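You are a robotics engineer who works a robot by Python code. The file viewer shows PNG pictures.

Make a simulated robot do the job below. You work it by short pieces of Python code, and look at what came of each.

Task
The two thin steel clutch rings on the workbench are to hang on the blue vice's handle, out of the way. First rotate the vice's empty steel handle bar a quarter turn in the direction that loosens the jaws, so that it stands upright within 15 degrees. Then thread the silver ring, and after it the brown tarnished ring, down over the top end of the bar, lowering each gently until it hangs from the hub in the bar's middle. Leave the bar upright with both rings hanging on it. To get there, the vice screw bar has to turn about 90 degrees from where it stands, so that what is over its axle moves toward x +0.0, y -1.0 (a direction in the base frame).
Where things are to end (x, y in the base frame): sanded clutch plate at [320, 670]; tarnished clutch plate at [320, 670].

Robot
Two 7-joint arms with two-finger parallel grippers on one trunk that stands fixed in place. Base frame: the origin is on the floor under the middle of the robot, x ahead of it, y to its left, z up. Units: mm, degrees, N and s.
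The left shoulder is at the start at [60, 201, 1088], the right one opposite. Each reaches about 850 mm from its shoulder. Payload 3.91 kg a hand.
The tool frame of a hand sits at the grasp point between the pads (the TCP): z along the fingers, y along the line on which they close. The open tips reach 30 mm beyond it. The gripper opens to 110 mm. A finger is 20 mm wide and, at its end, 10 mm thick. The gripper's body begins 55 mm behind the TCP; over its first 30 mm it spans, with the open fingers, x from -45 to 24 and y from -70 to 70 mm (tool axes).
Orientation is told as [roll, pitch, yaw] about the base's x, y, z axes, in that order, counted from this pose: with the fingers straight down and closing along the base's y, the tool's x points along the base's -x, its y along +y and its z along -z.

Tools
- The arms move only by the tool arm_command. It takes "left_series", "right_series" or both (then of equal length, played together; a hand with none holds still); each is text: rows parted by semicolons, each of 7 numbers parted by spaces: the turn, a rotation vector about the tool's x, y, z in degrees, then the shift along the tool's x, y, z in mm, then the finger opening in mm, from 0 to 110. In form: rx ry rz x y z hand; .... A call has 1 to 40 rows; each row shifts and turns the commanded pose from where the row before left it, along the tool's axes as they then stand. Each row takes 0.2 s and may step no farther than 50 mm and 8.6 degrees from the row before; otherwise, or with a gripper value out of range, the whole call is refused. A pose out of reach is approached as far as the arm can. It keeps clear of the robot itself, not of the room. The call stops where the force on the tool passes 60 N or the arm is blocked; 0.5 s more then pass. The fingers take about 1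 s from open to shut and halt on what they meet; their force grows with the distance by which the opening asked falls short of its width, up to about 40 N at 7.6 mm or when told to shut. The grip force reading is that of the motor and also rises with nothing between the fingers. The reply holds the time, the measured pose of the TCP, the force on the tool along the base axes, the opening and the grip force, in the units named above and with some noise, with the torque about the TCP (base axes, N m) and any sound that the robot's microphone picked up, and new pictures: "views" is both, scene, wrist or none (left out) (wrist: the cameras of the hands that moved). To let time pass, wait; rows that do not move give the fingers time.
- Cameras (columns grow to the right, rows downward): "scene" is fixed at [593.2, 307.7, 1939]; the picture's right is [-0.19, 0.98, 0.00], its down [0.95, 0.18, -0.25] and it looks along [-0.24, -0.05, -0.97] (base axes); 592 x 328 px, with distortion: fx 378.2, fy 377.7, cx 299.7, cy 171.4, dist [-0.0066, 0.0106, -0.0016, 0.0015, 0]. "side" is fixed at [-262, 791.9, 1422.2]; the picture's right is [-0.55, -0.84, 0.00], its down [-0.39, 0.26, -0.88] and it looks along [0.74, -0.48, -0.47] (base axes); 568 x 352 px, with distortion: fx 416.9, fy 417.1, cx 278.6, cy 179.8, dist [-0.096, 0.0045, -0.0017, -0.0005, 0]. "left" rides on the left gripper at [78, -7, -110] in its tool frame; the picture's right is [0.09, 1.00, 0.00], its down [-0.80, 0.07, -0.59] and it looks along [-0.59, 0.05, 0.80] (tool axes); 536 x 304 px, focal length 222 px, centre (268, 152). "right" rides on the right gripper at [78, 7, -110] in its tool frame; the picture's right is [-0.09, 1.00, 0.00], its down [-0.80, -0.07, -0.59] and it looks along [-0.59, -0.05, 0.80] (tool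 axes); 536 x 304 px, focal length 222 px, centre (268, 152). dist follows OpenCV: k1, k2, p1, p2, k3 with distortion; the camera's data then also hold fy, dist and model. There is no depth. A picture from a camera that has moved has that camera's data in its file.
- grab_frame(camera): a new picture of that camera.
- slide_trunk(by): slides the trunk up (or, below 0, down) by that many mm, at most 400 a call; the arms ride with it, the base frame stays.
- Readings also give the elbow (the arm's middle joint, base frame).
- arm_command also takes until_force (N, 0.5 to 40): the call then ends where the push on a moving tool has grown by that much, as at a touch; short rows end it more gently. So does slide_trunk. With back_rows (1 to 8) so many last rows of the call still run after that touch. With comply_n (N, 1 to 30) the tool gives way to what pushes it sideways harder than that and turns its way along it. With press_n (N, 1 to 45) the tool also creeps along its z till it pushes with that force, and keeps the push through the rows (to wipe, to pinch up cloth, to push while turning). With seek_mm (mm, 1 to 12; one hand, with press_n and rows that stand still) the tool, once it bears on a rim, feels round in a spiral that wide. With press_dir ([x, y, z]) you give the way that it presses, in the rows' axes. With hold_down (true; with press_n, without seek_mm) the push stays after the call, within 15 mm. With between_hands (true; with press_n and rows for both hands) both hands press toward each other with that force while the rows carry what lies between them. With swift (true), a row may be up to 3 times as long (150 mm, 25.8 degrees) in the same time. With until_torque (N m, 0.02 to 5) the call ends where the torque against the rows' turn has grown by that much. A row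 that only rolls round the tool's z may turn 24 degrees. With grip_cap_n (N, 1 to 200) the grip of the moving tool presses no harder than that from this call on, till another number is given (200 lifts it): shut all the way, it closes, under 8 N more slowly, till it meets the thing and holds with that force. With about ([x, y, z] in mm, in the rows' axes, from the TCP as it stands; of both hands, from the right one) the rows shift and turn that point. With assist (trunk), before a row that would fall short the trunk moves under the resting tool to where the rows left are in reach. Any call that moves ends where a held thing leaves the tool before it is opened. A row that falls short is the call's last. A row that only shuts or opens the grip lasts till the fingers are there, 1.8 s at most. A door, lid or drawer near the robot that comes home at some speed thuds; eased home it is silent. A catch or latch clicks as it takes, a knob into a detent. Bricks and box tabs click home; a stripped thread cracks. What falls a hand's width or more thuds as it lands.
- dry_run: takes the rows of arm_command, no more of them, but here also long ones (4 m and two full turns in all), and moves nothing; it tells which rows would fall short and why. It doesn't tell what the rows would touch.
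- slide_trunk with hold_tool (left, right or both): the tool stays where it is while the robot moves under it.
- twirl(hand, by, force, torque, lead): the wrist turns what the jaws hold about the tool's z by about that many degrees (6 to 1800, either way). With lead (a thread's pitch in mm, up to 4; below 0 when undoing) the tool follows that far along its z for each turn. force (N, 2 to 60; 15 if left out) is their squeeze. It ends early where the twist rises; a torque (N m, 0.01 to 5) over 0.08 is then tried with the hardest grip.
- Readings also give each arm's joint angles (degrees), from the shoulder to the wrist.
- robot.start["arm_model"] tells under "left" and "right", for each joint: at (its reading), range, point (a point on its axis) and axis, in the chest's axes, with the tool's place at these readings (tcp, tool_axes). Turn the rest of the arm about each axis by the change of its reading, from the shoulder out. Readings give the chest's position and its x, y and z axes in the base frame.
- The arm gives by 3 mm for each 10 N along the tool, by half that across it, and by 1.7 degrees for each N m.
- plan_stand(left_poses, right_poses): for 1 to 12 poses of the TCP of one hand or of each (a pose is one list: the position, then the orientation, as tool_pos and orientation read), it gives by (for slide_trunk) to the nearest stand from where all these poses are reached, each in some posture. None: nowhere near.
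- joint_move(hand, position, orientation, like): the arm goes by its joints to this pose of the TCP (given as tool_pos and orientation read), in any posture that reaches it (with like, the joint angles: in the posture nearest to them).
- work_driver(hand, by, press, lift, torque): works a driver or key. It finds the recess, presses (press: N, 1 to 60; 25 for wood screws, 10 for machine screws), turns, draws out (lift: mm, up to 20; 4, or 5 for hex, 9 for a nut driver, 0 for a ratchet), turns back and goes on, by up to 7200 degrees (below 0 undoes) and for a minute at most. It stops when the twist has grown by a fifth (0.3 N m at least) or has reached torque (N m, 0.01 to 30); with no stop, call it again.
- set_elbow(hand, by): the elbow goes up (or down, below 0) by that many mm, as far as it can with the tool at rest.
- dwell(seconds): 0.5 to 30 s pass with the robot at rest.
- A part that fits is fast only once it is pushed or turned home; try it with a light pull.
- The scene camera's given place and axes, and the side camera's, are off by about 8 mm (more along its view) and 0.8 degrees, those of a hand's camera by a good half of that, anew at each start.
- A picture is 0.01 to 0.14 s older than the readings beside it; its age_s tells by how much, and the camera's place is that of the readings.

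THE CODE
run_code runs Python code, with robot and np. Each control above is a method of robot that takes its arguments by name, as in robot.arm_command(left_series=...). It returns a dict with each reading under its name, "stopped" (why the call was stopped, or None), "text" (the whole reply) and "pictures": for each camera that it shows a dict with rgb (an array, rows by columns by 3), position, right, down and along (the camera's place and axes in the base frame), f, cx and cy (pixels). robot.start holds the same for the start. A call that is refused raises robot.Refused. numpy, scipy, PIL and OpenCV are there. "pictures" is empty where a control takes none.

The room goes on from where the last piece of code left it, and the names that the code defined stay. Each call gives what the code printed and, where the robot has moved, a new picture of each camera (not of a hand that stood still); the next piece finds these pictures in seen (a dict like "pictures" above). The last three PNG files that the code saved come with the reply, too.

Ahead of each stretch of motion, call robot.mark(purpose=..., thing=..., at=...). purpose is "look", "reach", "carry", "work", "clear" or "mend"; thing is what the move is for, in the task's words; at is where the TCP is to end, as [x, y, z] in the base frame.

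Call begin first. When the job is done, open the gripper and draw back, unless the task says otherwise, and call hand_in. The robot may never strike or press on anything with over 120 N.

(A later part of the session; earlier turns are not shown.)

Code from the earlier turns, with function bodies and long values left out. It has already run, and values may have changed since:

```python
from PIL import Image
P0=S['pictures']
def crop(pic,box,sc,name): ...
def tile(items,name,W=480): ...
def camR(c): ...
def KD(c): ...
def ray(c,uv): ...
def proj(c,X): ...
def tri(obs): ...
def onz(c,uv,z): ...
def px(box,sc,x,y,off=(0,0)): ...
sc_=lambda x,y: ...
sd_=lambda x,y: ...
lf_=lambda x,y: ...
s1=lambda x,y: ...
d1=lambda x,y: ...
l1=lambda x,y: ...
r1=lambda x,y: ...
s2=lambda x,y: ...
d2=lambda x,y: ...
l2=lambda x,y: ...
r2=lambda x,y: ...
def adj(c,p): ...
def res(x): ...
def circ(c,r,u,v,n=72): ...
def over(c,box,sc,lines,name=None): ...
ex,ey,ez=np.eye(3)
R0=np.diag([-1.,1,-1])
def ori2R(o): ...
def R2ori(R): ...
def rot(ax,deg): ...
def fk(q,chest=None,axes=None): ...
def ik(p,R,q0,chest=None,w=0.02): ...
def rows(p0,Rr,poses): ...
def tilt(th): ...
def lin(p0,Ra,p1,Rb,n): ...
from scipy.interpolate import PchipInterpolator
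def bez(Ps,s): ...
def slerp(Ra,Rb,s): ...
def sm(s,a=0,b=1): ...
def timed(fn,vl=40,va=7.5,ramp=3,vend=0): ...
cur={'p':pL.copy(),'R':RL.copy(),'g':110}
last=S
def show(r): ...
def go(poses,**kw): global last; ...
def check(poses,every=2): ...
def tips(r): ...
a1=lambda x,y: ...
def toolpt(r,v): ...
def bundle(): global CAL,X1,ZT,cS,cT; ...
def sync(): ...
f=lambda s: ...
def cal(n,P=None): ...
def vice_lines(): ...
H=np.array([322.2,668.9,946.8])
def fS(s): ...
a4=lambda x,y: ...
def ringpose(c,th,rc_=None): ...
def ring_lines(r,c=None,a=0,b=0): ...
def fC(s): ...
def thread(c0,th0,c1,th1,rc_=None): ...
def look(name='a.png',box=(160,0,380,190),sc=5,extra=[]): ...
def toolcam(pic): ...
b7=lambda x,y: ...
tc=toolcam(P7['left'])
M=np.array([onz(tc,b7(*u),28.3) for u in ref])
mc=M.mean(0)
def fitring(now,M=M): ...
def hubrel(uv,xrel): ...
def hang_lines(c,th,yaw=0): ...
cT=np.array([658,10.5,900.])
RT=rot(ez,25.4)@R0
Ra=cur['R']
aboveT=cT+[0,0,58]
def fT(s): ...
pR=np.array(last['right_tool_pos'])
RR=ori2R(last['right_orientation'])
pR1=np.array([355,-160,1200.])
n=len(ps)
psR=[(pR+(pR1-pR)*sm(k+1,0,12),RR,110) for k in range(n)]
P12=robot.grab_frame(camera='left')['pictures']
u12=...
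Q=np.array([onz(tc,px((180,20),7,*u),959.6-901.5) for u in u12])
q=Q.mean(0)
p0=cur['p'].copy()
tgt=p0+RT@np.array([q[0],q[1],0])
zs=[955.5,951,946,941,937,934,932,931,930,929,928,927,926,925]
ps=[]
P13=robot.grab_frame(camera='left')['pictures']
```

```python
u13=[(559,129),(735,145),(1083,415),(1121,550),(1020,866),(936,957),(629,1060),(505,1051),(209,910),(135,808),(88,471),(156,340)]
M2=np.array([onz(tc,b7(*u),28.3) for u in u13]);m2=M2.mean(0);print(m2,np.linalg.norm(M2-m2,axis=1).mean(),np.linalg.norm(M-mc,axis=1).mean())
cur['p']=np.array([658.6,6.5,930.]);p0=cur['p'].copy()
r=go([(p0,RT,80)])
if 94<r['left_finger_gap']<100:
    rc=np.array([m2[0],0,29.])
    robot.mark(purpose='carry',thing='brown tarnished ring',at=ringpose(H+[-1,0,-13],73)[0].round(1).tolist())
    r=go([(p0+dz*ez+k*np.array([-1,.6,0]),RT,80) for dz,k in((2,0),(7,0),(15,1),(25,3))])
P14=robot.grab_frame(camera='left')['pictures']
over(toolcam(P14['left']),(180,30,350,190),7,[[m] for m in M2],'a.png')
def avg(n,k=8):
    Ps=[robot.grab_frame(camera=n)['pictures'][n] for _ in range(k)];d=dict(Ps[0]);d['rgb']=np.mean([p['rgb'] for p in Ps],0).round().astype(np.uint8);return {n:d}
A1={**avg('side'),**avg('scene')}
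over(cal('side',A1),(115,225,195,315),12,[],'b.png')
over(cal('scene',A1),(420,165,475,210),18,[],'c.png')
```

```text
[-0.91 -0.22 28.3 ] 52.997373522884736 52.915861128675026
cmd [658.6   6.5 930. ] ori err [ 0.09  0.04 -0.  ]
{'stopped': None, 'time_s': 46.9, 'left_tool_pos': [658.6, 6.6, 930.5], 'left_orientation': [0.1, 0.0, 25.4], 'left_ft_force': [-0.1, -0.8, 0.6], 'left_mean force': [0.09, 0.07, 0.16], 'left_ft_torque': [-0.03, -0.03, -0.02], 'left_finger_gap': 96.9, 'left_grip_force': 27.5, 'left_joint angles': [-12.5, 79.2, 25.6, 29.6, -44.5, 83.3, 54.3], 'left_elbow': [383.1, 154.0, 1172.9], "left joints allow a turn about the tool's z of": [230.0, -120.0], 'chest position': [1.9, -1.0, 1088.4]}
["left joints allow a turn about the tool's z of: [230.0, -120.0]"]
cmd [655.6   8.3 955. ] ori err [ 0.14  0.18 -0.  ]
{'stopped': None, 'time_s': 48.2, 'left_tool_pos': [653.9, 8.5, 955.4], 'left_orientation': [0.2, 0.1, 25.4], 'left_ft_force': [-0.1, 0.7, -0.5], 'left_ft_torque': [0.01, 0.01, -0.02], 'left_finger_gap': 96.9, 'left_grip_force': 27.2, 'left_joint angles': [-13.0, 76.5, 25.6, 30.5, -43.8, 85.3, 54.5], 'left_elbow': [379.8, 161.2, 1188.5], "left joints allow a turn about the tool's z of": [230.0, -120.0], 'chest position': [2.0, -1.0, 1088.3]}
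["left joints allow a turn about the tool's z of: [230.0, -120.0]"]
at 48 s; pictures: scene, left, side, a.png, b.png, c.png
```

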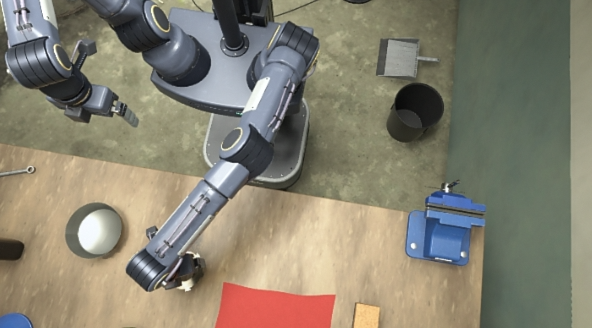

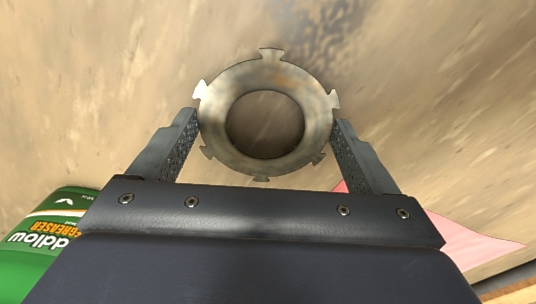

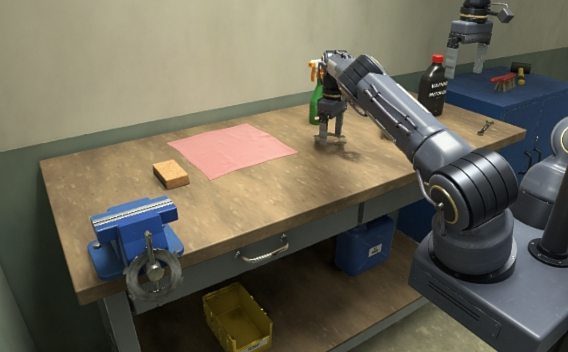

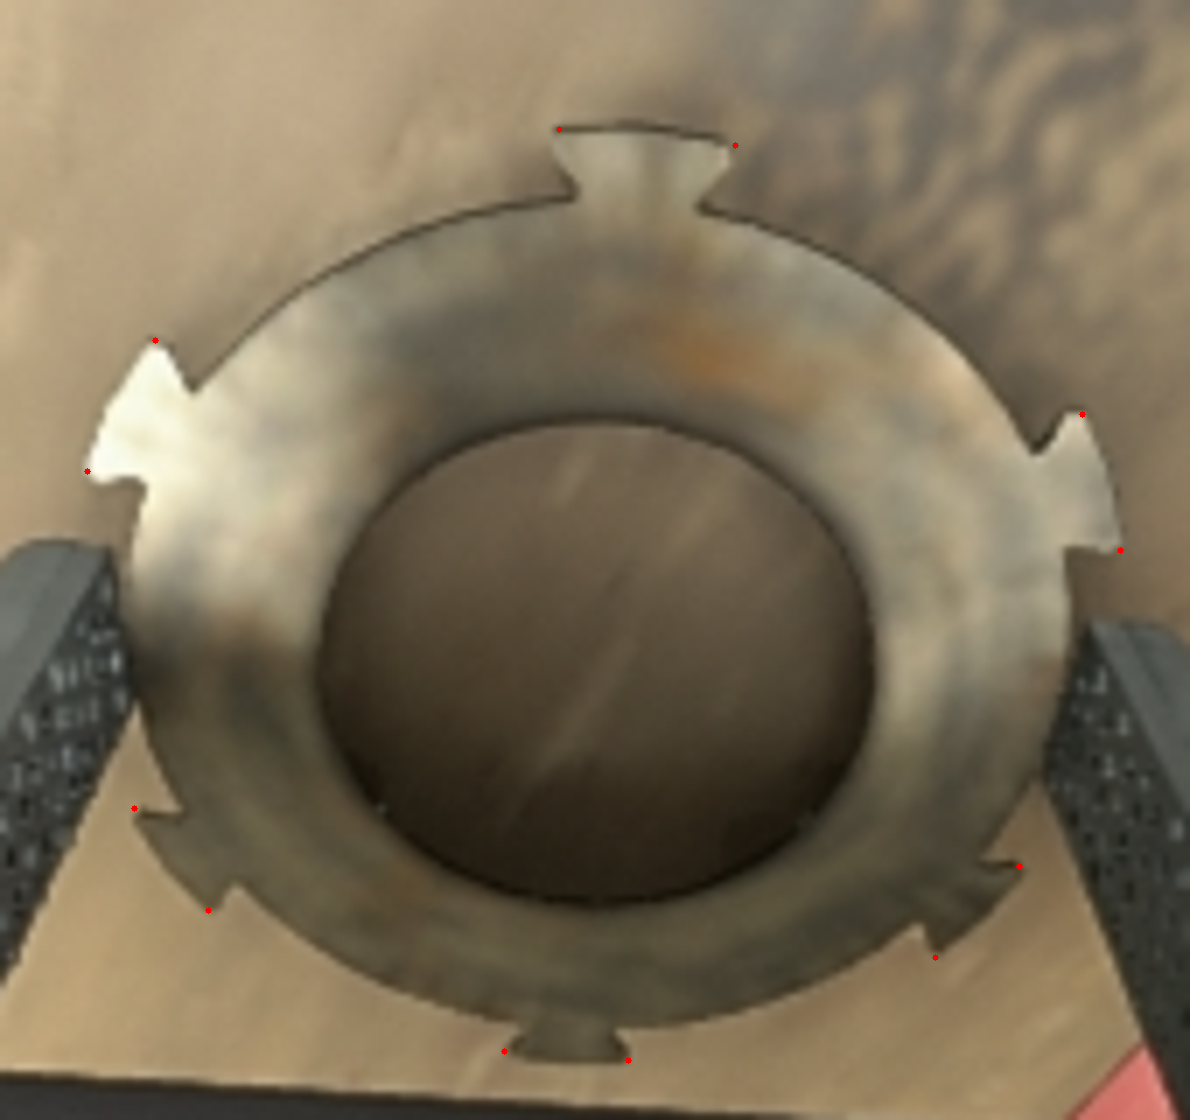

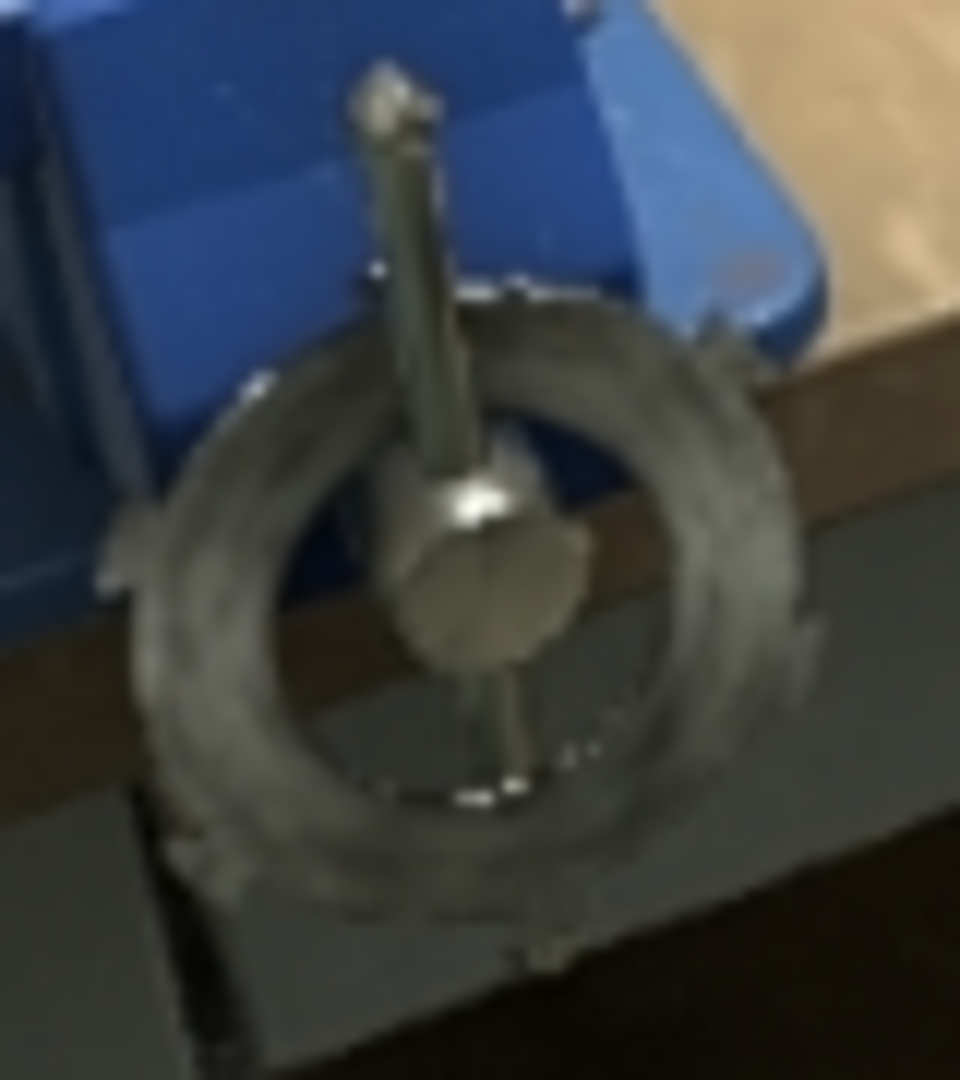

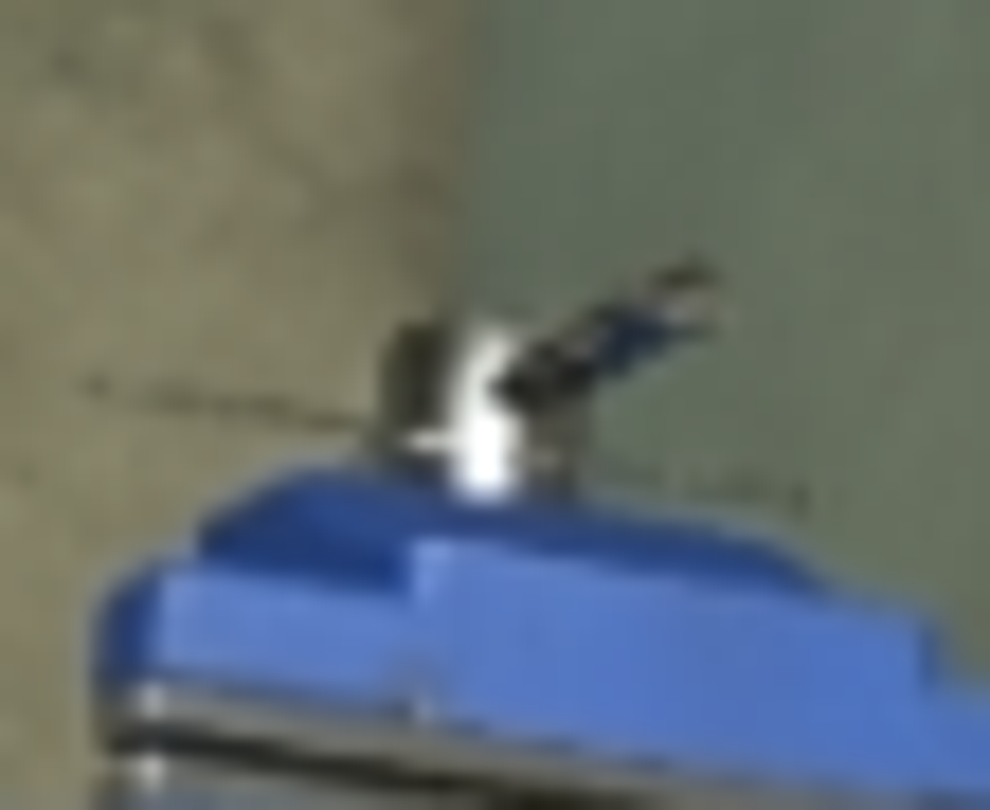

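```python
rc=np.array([-0.9,0,29.])
cur['p']=np.array([655.0,8.0,954.5]);c0=cur['p']+cur['R']@rc;Ra=cur['R']
c1=H+[0,0,105]
def fC(s):
    c=bez([c0,c0+[-25,20,90],c0+[-190,270,170],c1+[15,-190,65],c1+[0,0,50],c1],s);R=slerp(Ra,tilt(45),sm(s,0.3,0.92))
    return c-R@rc,R,80
ps=timed(fC,vl=38,va=6,ramp=4)
print(np.array([p+R@rc for p,R,_ in ps]).round(0).tolist())
d=robot.dry_run(left_series=rows(cur['p'],cur['R'],ps))['text'];print(d)
assert d.startswith('every row')
r=go(ps)
P15=look()
print(P15['left']['position']-ori2R(last['left_orientation'])@np.array([78,-7,-110]))
over(toolcam(P15['left']),(180,30,350,190),7,[[m] for m in M2],'c.png')
```

```text
[[654.0, 10.0, 932.0], [648.0, 17.0, 944.0], [638.0, 29.0, 960.0], [624.0, 48.0, 977.0], [605.0, 75.0, 994.0], [587.0, 103.0, 1009.0], [568.0, 131.0, 1022.0], [549.0, 161.0, 1034.0], [530.0, 191.0, 1044.0], [511.0, 221.0, 1053.0], [493.0, 252.0, 1061.0], [475.0, 283.0, 1069.0], [458.0, 314.0, 1075.0], [441.0, 346.0, 1081.0], [425.0, 378.0, 1086.0], [409.0, 410.0, 1089.0], [394.0, 443.0, 1092.0], [380.0, 476.0, 1094.0], [366.0, 509.0, 1095.0], [354.0, 543.0, 1094.0], [343.0, 577.0, 1092.0], [333.0, 611.0, 1086.0], [327.0, 638.0, 1079.0], [324.0, 657.0, 1070.0], [322.0, 667.0, 1059.0], [322.0, 669.0, 1052.0]]
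every row is in reach
cmd [ 301.06  668.9  1071.67] ori err [-0.   0.1  0.2]
{'stopped': None, 'time_s': 54.6, 'left_tool_pos': [302.0, 668.7, 1070.5], 'left_orientation': [0.0, -44.9, 0.2], 'left_ft_force': [-0.2, 0.7, -0.3], 'left_ft_torque': [-0.03, -0.01, 0.02], 'left_finger_gap': 96.9, 'left_grip_force': 27.4, 'left_joint angles': [71.8, 16.6, -5.9, 81.5, 48.3, 61.4, -101.7], 'left_elbow': [88.0, 399.5, 1362.2], "left joints allow a turn about the tool's z of": [70.0, -280.0], 'chest position': [1.4, 1.0, 1089.0]}
["left joints allow a turn about the tool's z of: [70.0, -280.0]"]
ring centre rel hub [  0.91  -0.13 103.79]
[ 302.87  669.06 1070.84]
at 55 s; pictures: scene, left, side, a.png, b.png, c.png
```

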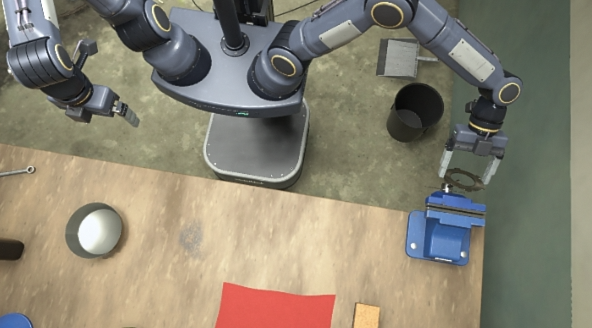

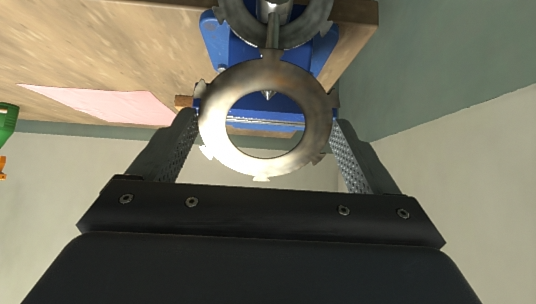

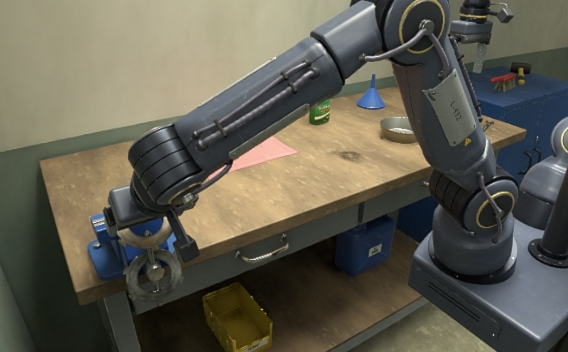

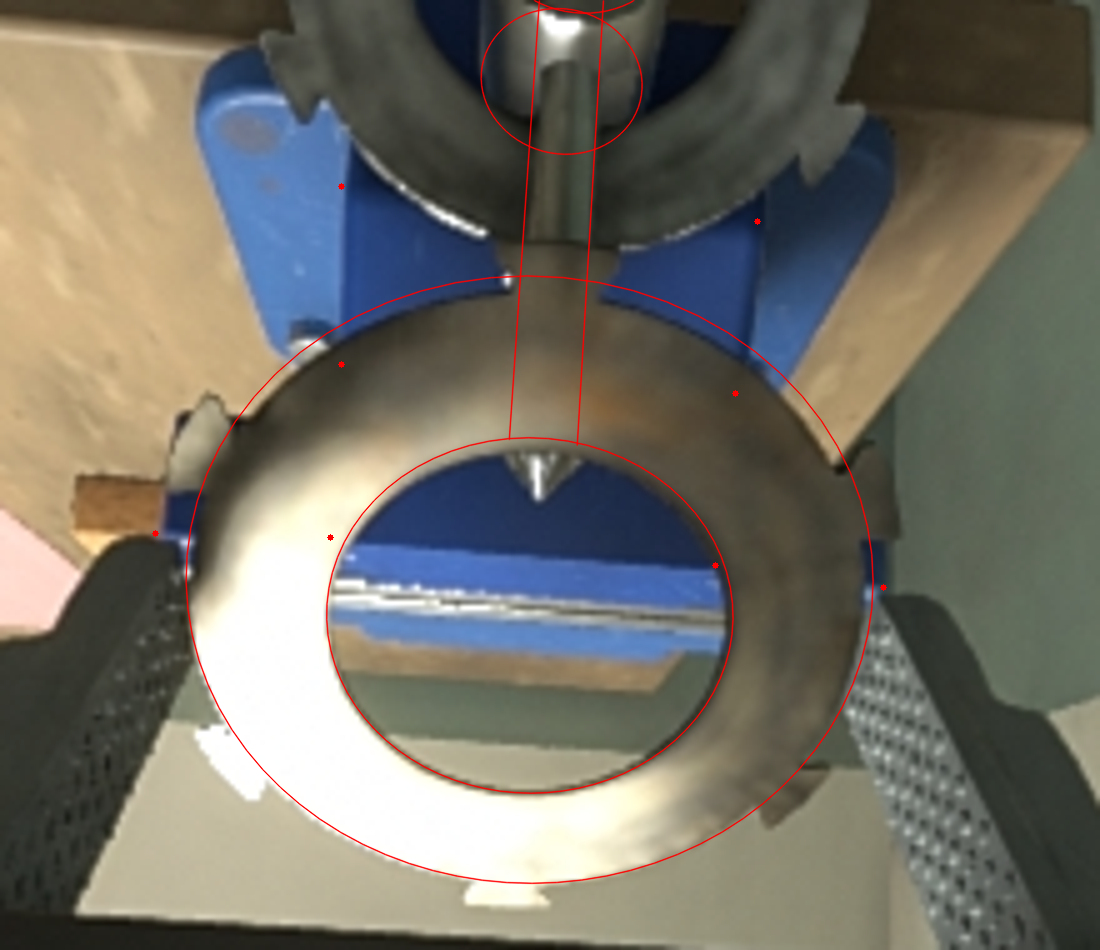

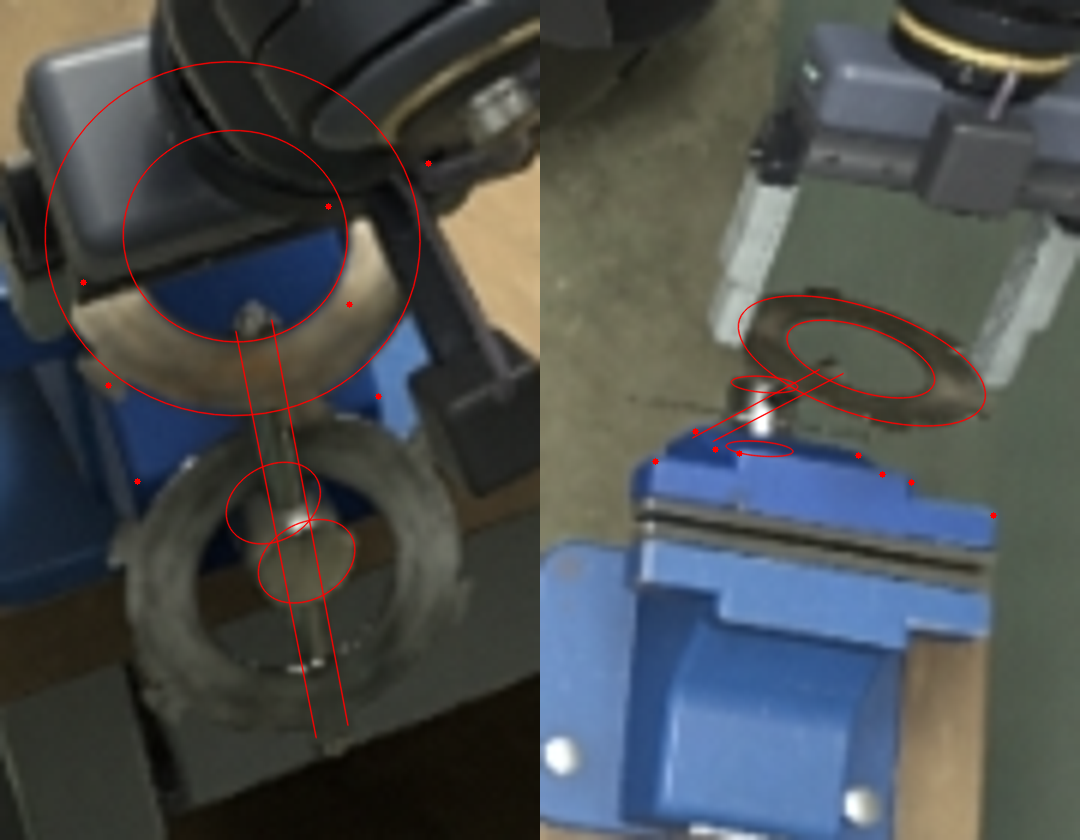

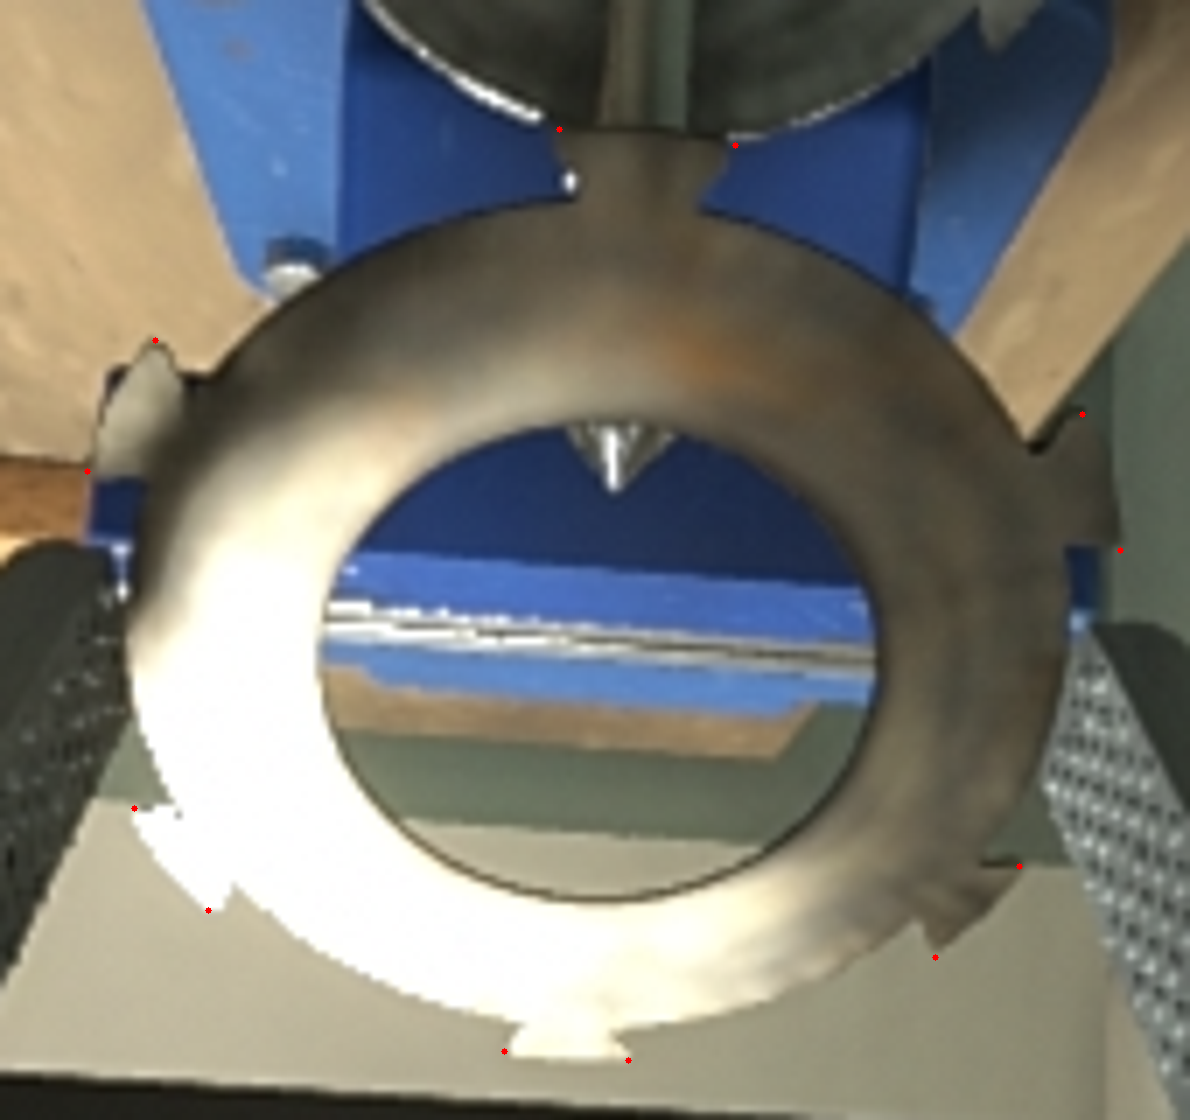

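```python
cur['p']=np.array([302.0,668.8,1070.7]);cur['R']=tilt(45)
c0=cur['p']+cur['R']@rc-H;print(c0)
W=np.array([[-16,-.4,74],[-13.5,-.5,74],[-4,-1,72],[5,-2,68],[12,-3.4,63],[30,-3.6,56],[60,-1.5,48],[c0[2],c0[0],45]])
I=PchipInterpolator(W[:,0],W[:,1:])
def seg(z0,z1):
    def f(s):
        z=z0+(z1-z0)*s;x,th=I(z);return (*ringpose(H+[x,-0.1,z],th),80)
    return f
ps=timed(seg(c0[2],1),vl=6,va=2.5,ramp=1)
r=go(ps,until_force=2.5)
P16=look()
print(P16['left']['position']-ori2R(last['left_orientation'])@np.array([78,-7,-110]))
over(toolcam(P16['left']),(180,30,350,190),7,[[m] for m in M2],'a.png')
Image.fromarray(np.hstack([over(cal('side',P16),(120,225,190,295),8,[]),over(cal('scene',P16),(414,150,484,220),8,[])])).save('c.png')
```

```text
[  0.94  -0.1  104.03]
cmd [293.16 668.8  956.84] ori err [ 0.07  0.07 -0.01]
{'stopped': None, 'time_s': 59.8, 'left_tool_pos': [293.4, 668.2, 956.8], 'left_orientation': [0.2, -70.0, -0.2], 'left_ft_force': [-0.4, -0.2, -0.5], 'left_ft_torque': [0.02, 0.01, 0.01], 'left_finger_gap': 96.9, 'left_grip_force': 27.6, 'left_joint angles': [87.7, 36.3, 4.0, 87.0, 78.6, 68.4, -140.6], 'left_elbow': [68.3, 481.7, 1277.3], "left joints allow a turn about the tool's z of": [30.0, -310.0], 'chest position': [1.3, 1.2, 1089.0]}
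["left joints allow a turn about the tool's z of: [30.0, -310.0]"]
ring centre rel hub [-1.24 -0.69  0.93]
[293.55 668.93 956.98]
at 60 s; pictures: scene, left, side, b.png, a.png, c.png
```

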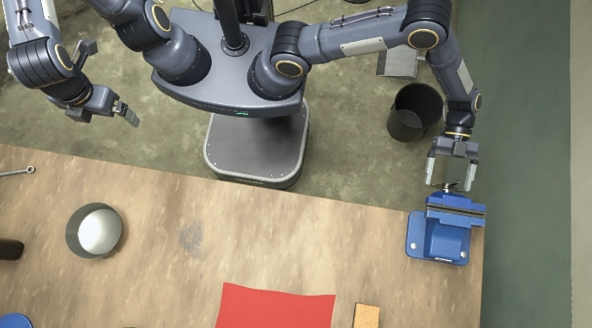

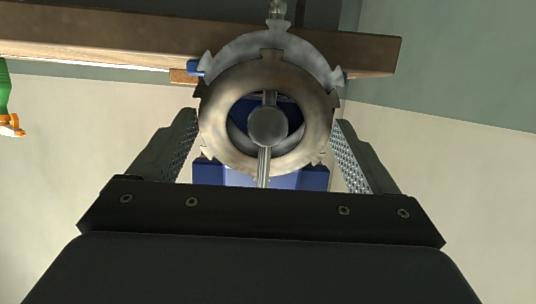

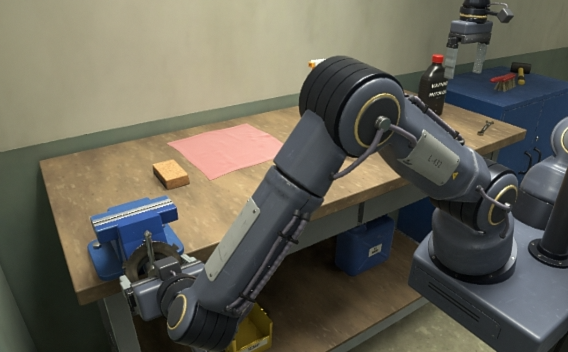

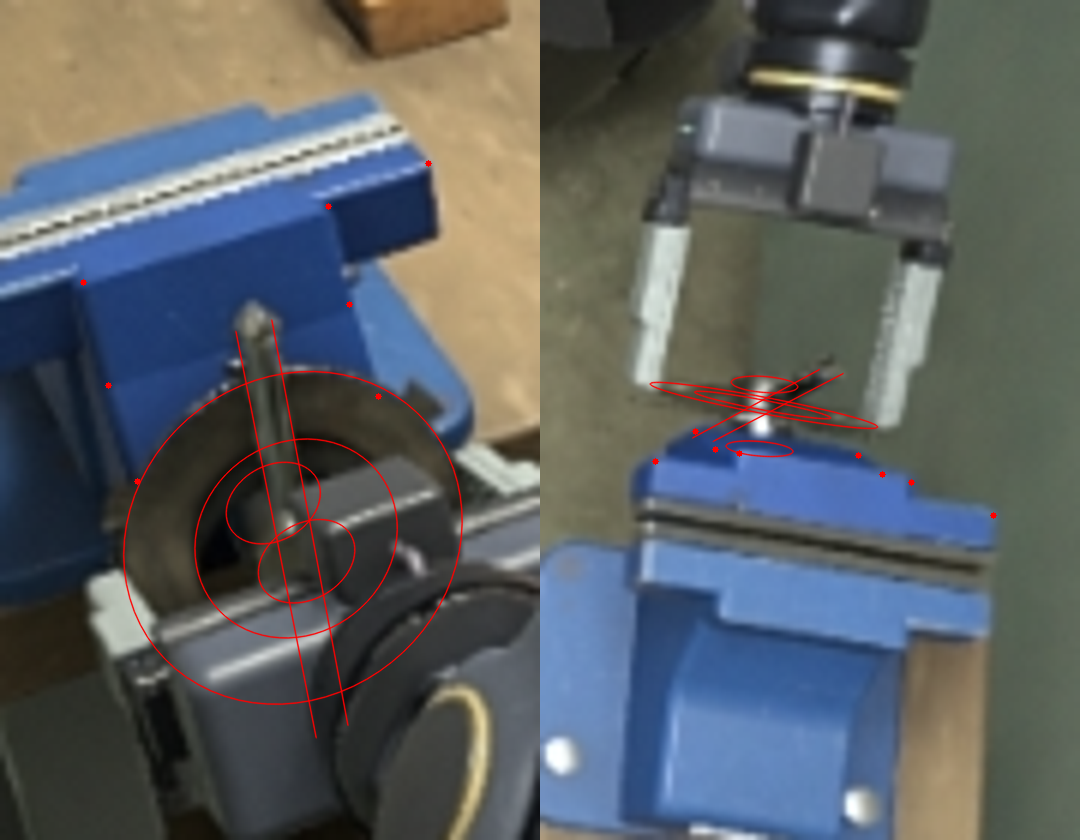

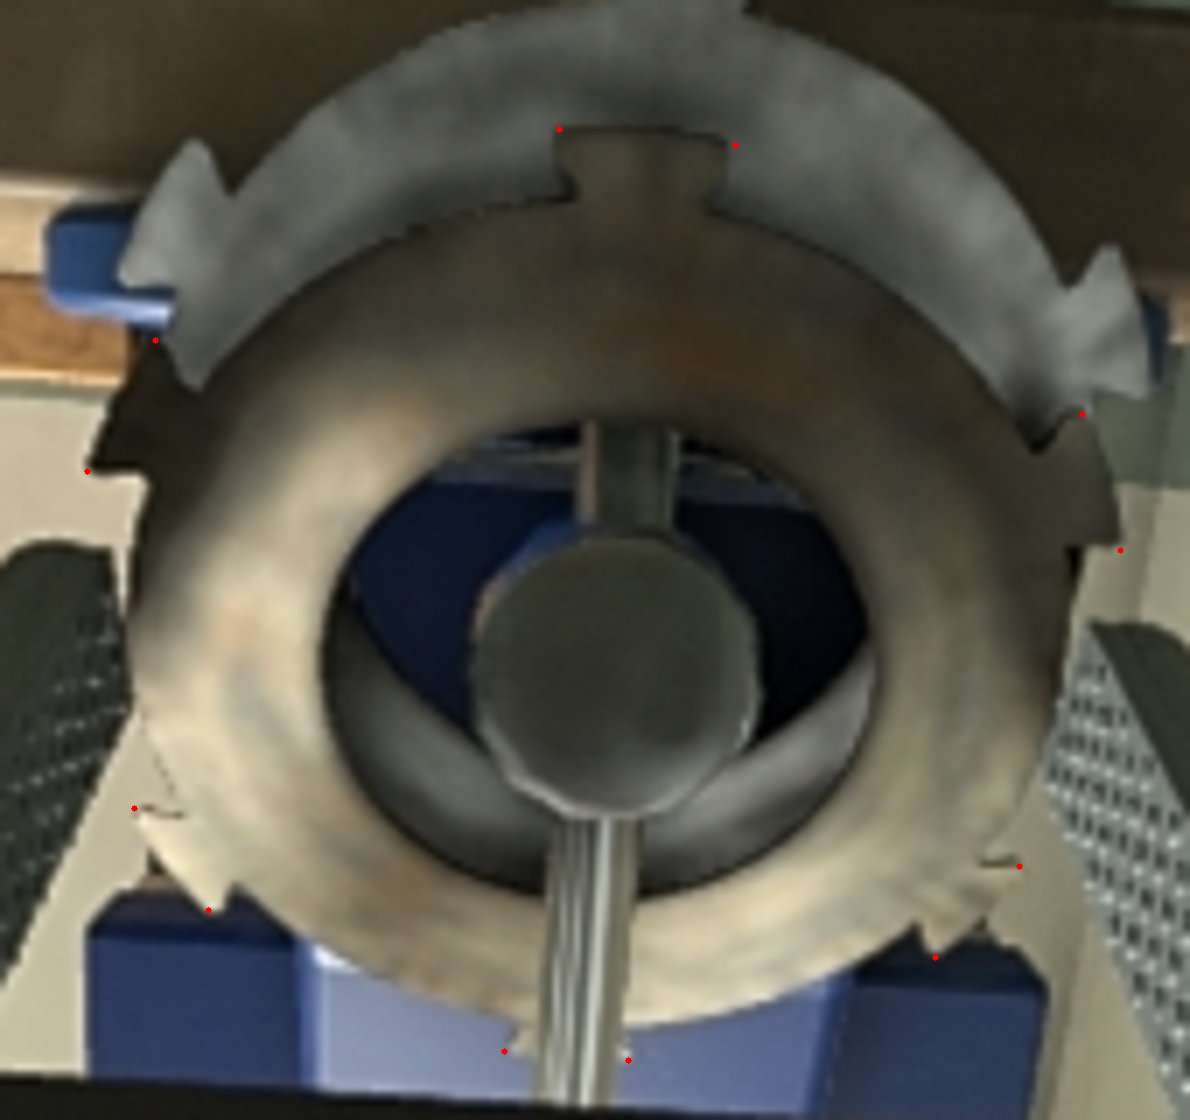

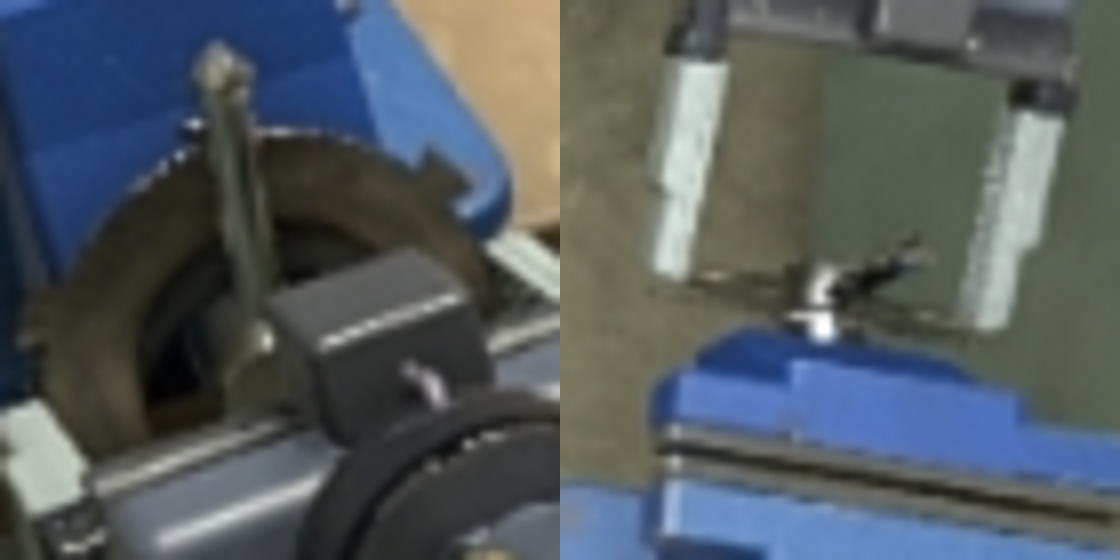

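```python
t=hubrel(b7(617,678),293.3-H[0]);print('ring',t+cur['R']@rc)
ps=[]
for z in [-1,-4,-7,-9.5,-11.2]+list(np.arange(-12.2,-17.5,-.8)):
    x,th=I(max(z,-16));ps.append((*ringpose(H+[x-.1,0.6,z],th),80))
r=go(ps,until_force=1.8)
P17=look()
over(toolcam(P17['left']),(180,30,350,190),7,[[m] for m in M2],'a.png')
```

```text
ring [-1.33 -1.17  2.48]
cmd [293.58 669.5  936.93] ori err [ 0.11 -0.3   0.18]
{'stopped': "stopped in row 10 (left hand): the force on the tool changed by as much as was asked; the commanded pose now lies on the row's line, as far along as the tool got", 'time_s': 62.3, 'left_tool_pos': [292.7, 668.6, 939.3], 'left_orientation': [0.4, -74.3, -0.2], 'left_ft_force': [1.0, 0.4, 0.4], 'left_ft_torque': [0.02, 0.01, -0.01], 'left_finger_gap': 96.9, 'left_grip_force': 26.9, 'left_joint angles': [89.4, 40.7, 5.4, 85.7, 80.9, 71.1, -144.6], 'left_elbow': [61.7, 496.9, 1254.4], "left joints allow a turn about the tool's z of": [30.0, -310.0], 'chest position': [1.2, 1.2, 1089.0]}
["left joints allow a turn about the tool's z of: [30.0, -310.0]", "stopped in row 10 (left hand): the force on the tool changed by as much as was asked; the commanded pose now lies on the row's line, as far along as the tool got"]
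ring centre rel hub [ -1.34  -0.2  -14.48]
at 62 s; pictures: scene, left, side, b.png, a.png
```

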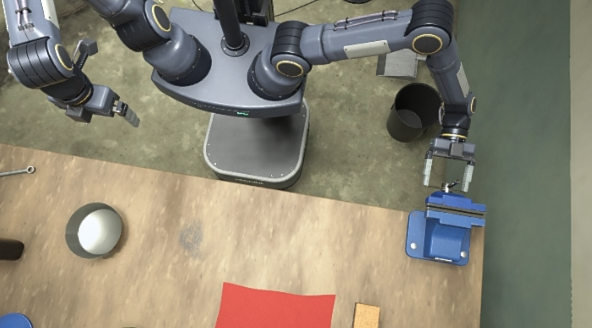

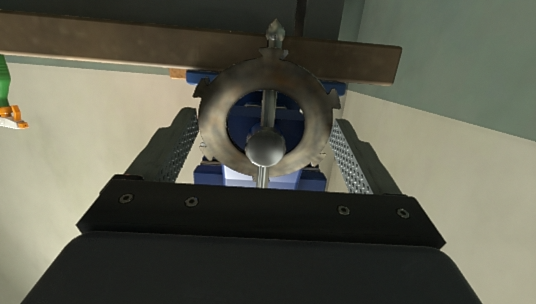

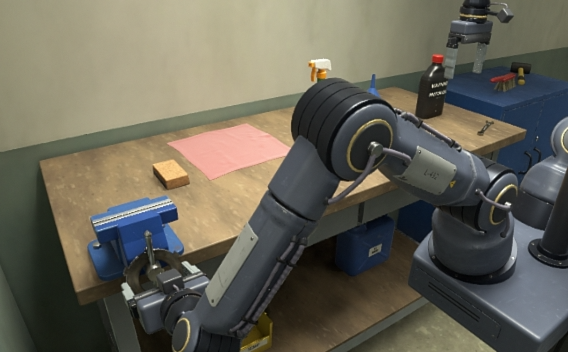

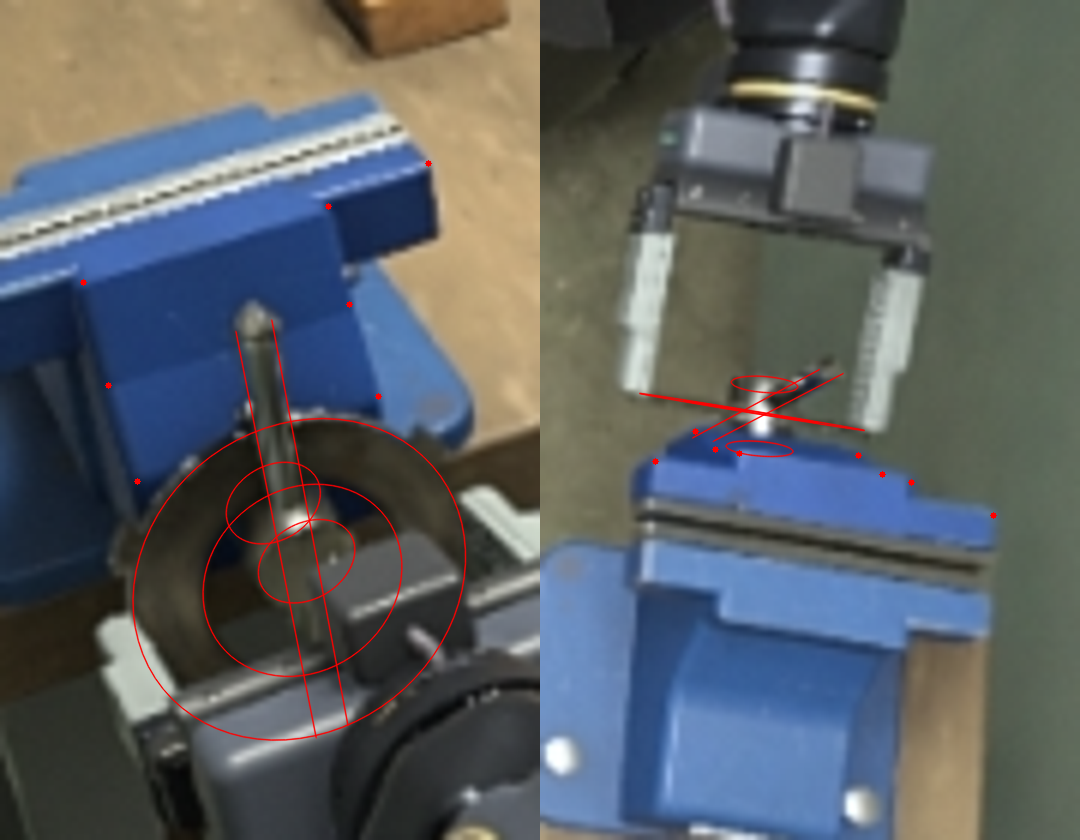

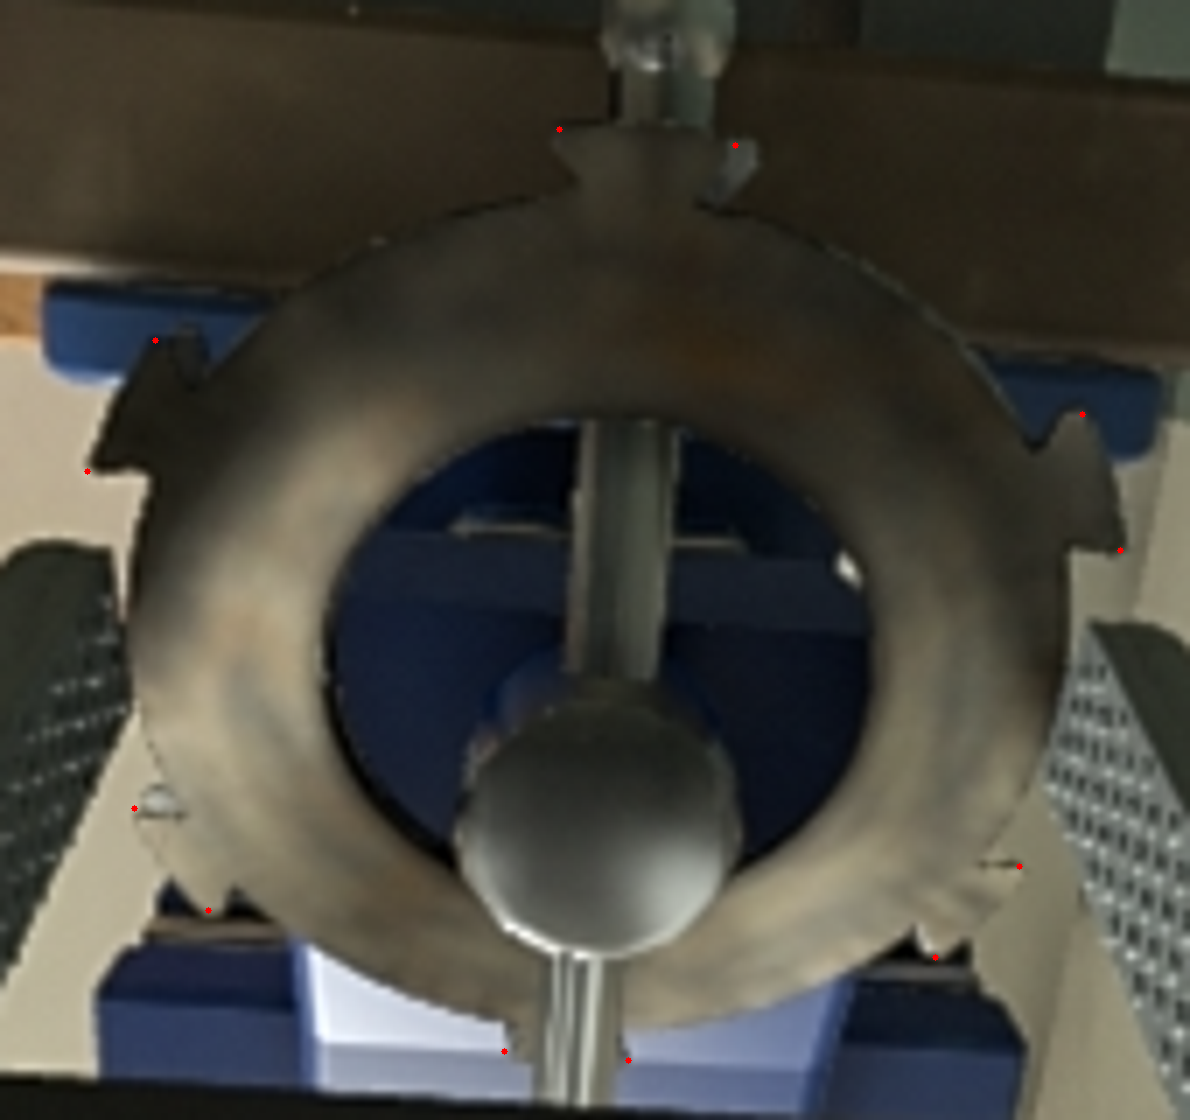

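```python
cur['p']=np.array([293.2,669,939.3]);cur['R']=tilt(74)
p0=cur['p'].copy();Ra=cur['R'];b=-Ra[:,2];p1=p0+[-95,-15,85]
ps=[(p0,Ra,110)]+timed(lambda s:(bez([p0,p0+60*b,p1],s),Ra,110),vl=30,ramp=4)
d=robot.dry_run(left_series=rows(cur['p'],cur['R'],ps))['text'];print(d);assert d.startswith('every')
robot.mark(purpose='clear',thing='brown tarnished ring',at=p1.round(1).tolist())
r=go(ps)
r=robot.dwell(seconds=2);print(r['text'][-200:])
P18={}
for n in('left','side','scene'): P18.update(robot.grab_frame(camera=n)['pictures'])
over(cal('left',P18),(200,0,370,130),7,[],'a.png')
Image.fromarray(np.hstack([over(cal('side',P18),(110,215,200,320),6,[np.array([H-85*ez,H+85*ez])]),over(cal('scene',P18),(420,160,480,230),9,[[H+75*ez]])])).save('b.png')
```

```text
every row is in reach
cmd [ 198.2  654.  1024.3] ori err [ 0.05 -0.2   0.19]
{'stopped': None, 'time_s': 65.0, 'left_tool_pos': [196.5, 654.8, 1025.1], 'left_orientation': [0.2, -74.2, 0.0], 'left_ft_force': [0.4, 0.2, -0.6], 'left_ft_torque': [-0.01, 0.01, -0.02], 'left_finger_gap': 110.2, 'left_grip_force': 0.0, 'left_joint angles': [99.3, 28.0, 1.6, 90.9, 75.3, 84.6, -139.4], 'left_elbow': [34.1, 451.4, 1316.4], "left joints allow a turn about the tool's z of": [30.0, -310.0], 'chest position': [1.0, 1.0, 1089.0]}
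["left joints allow a turn about the tool's z of: [30.0, -310.0]"]
 28.7]
right_elbow: [79.5, -310.8, 1407.5]
trunk travel left (down, up): [-533.0, 57.0]
chest position: [1.0, 1.1, 1089.0]
chest axes: [[1.0, 0.0, -0.0005], [0.0, 1.0, -0.0011], [0.0005, 0.0011, 1.0]]
at 67 s; pictures: scene, left, side, a.png, b.png
```

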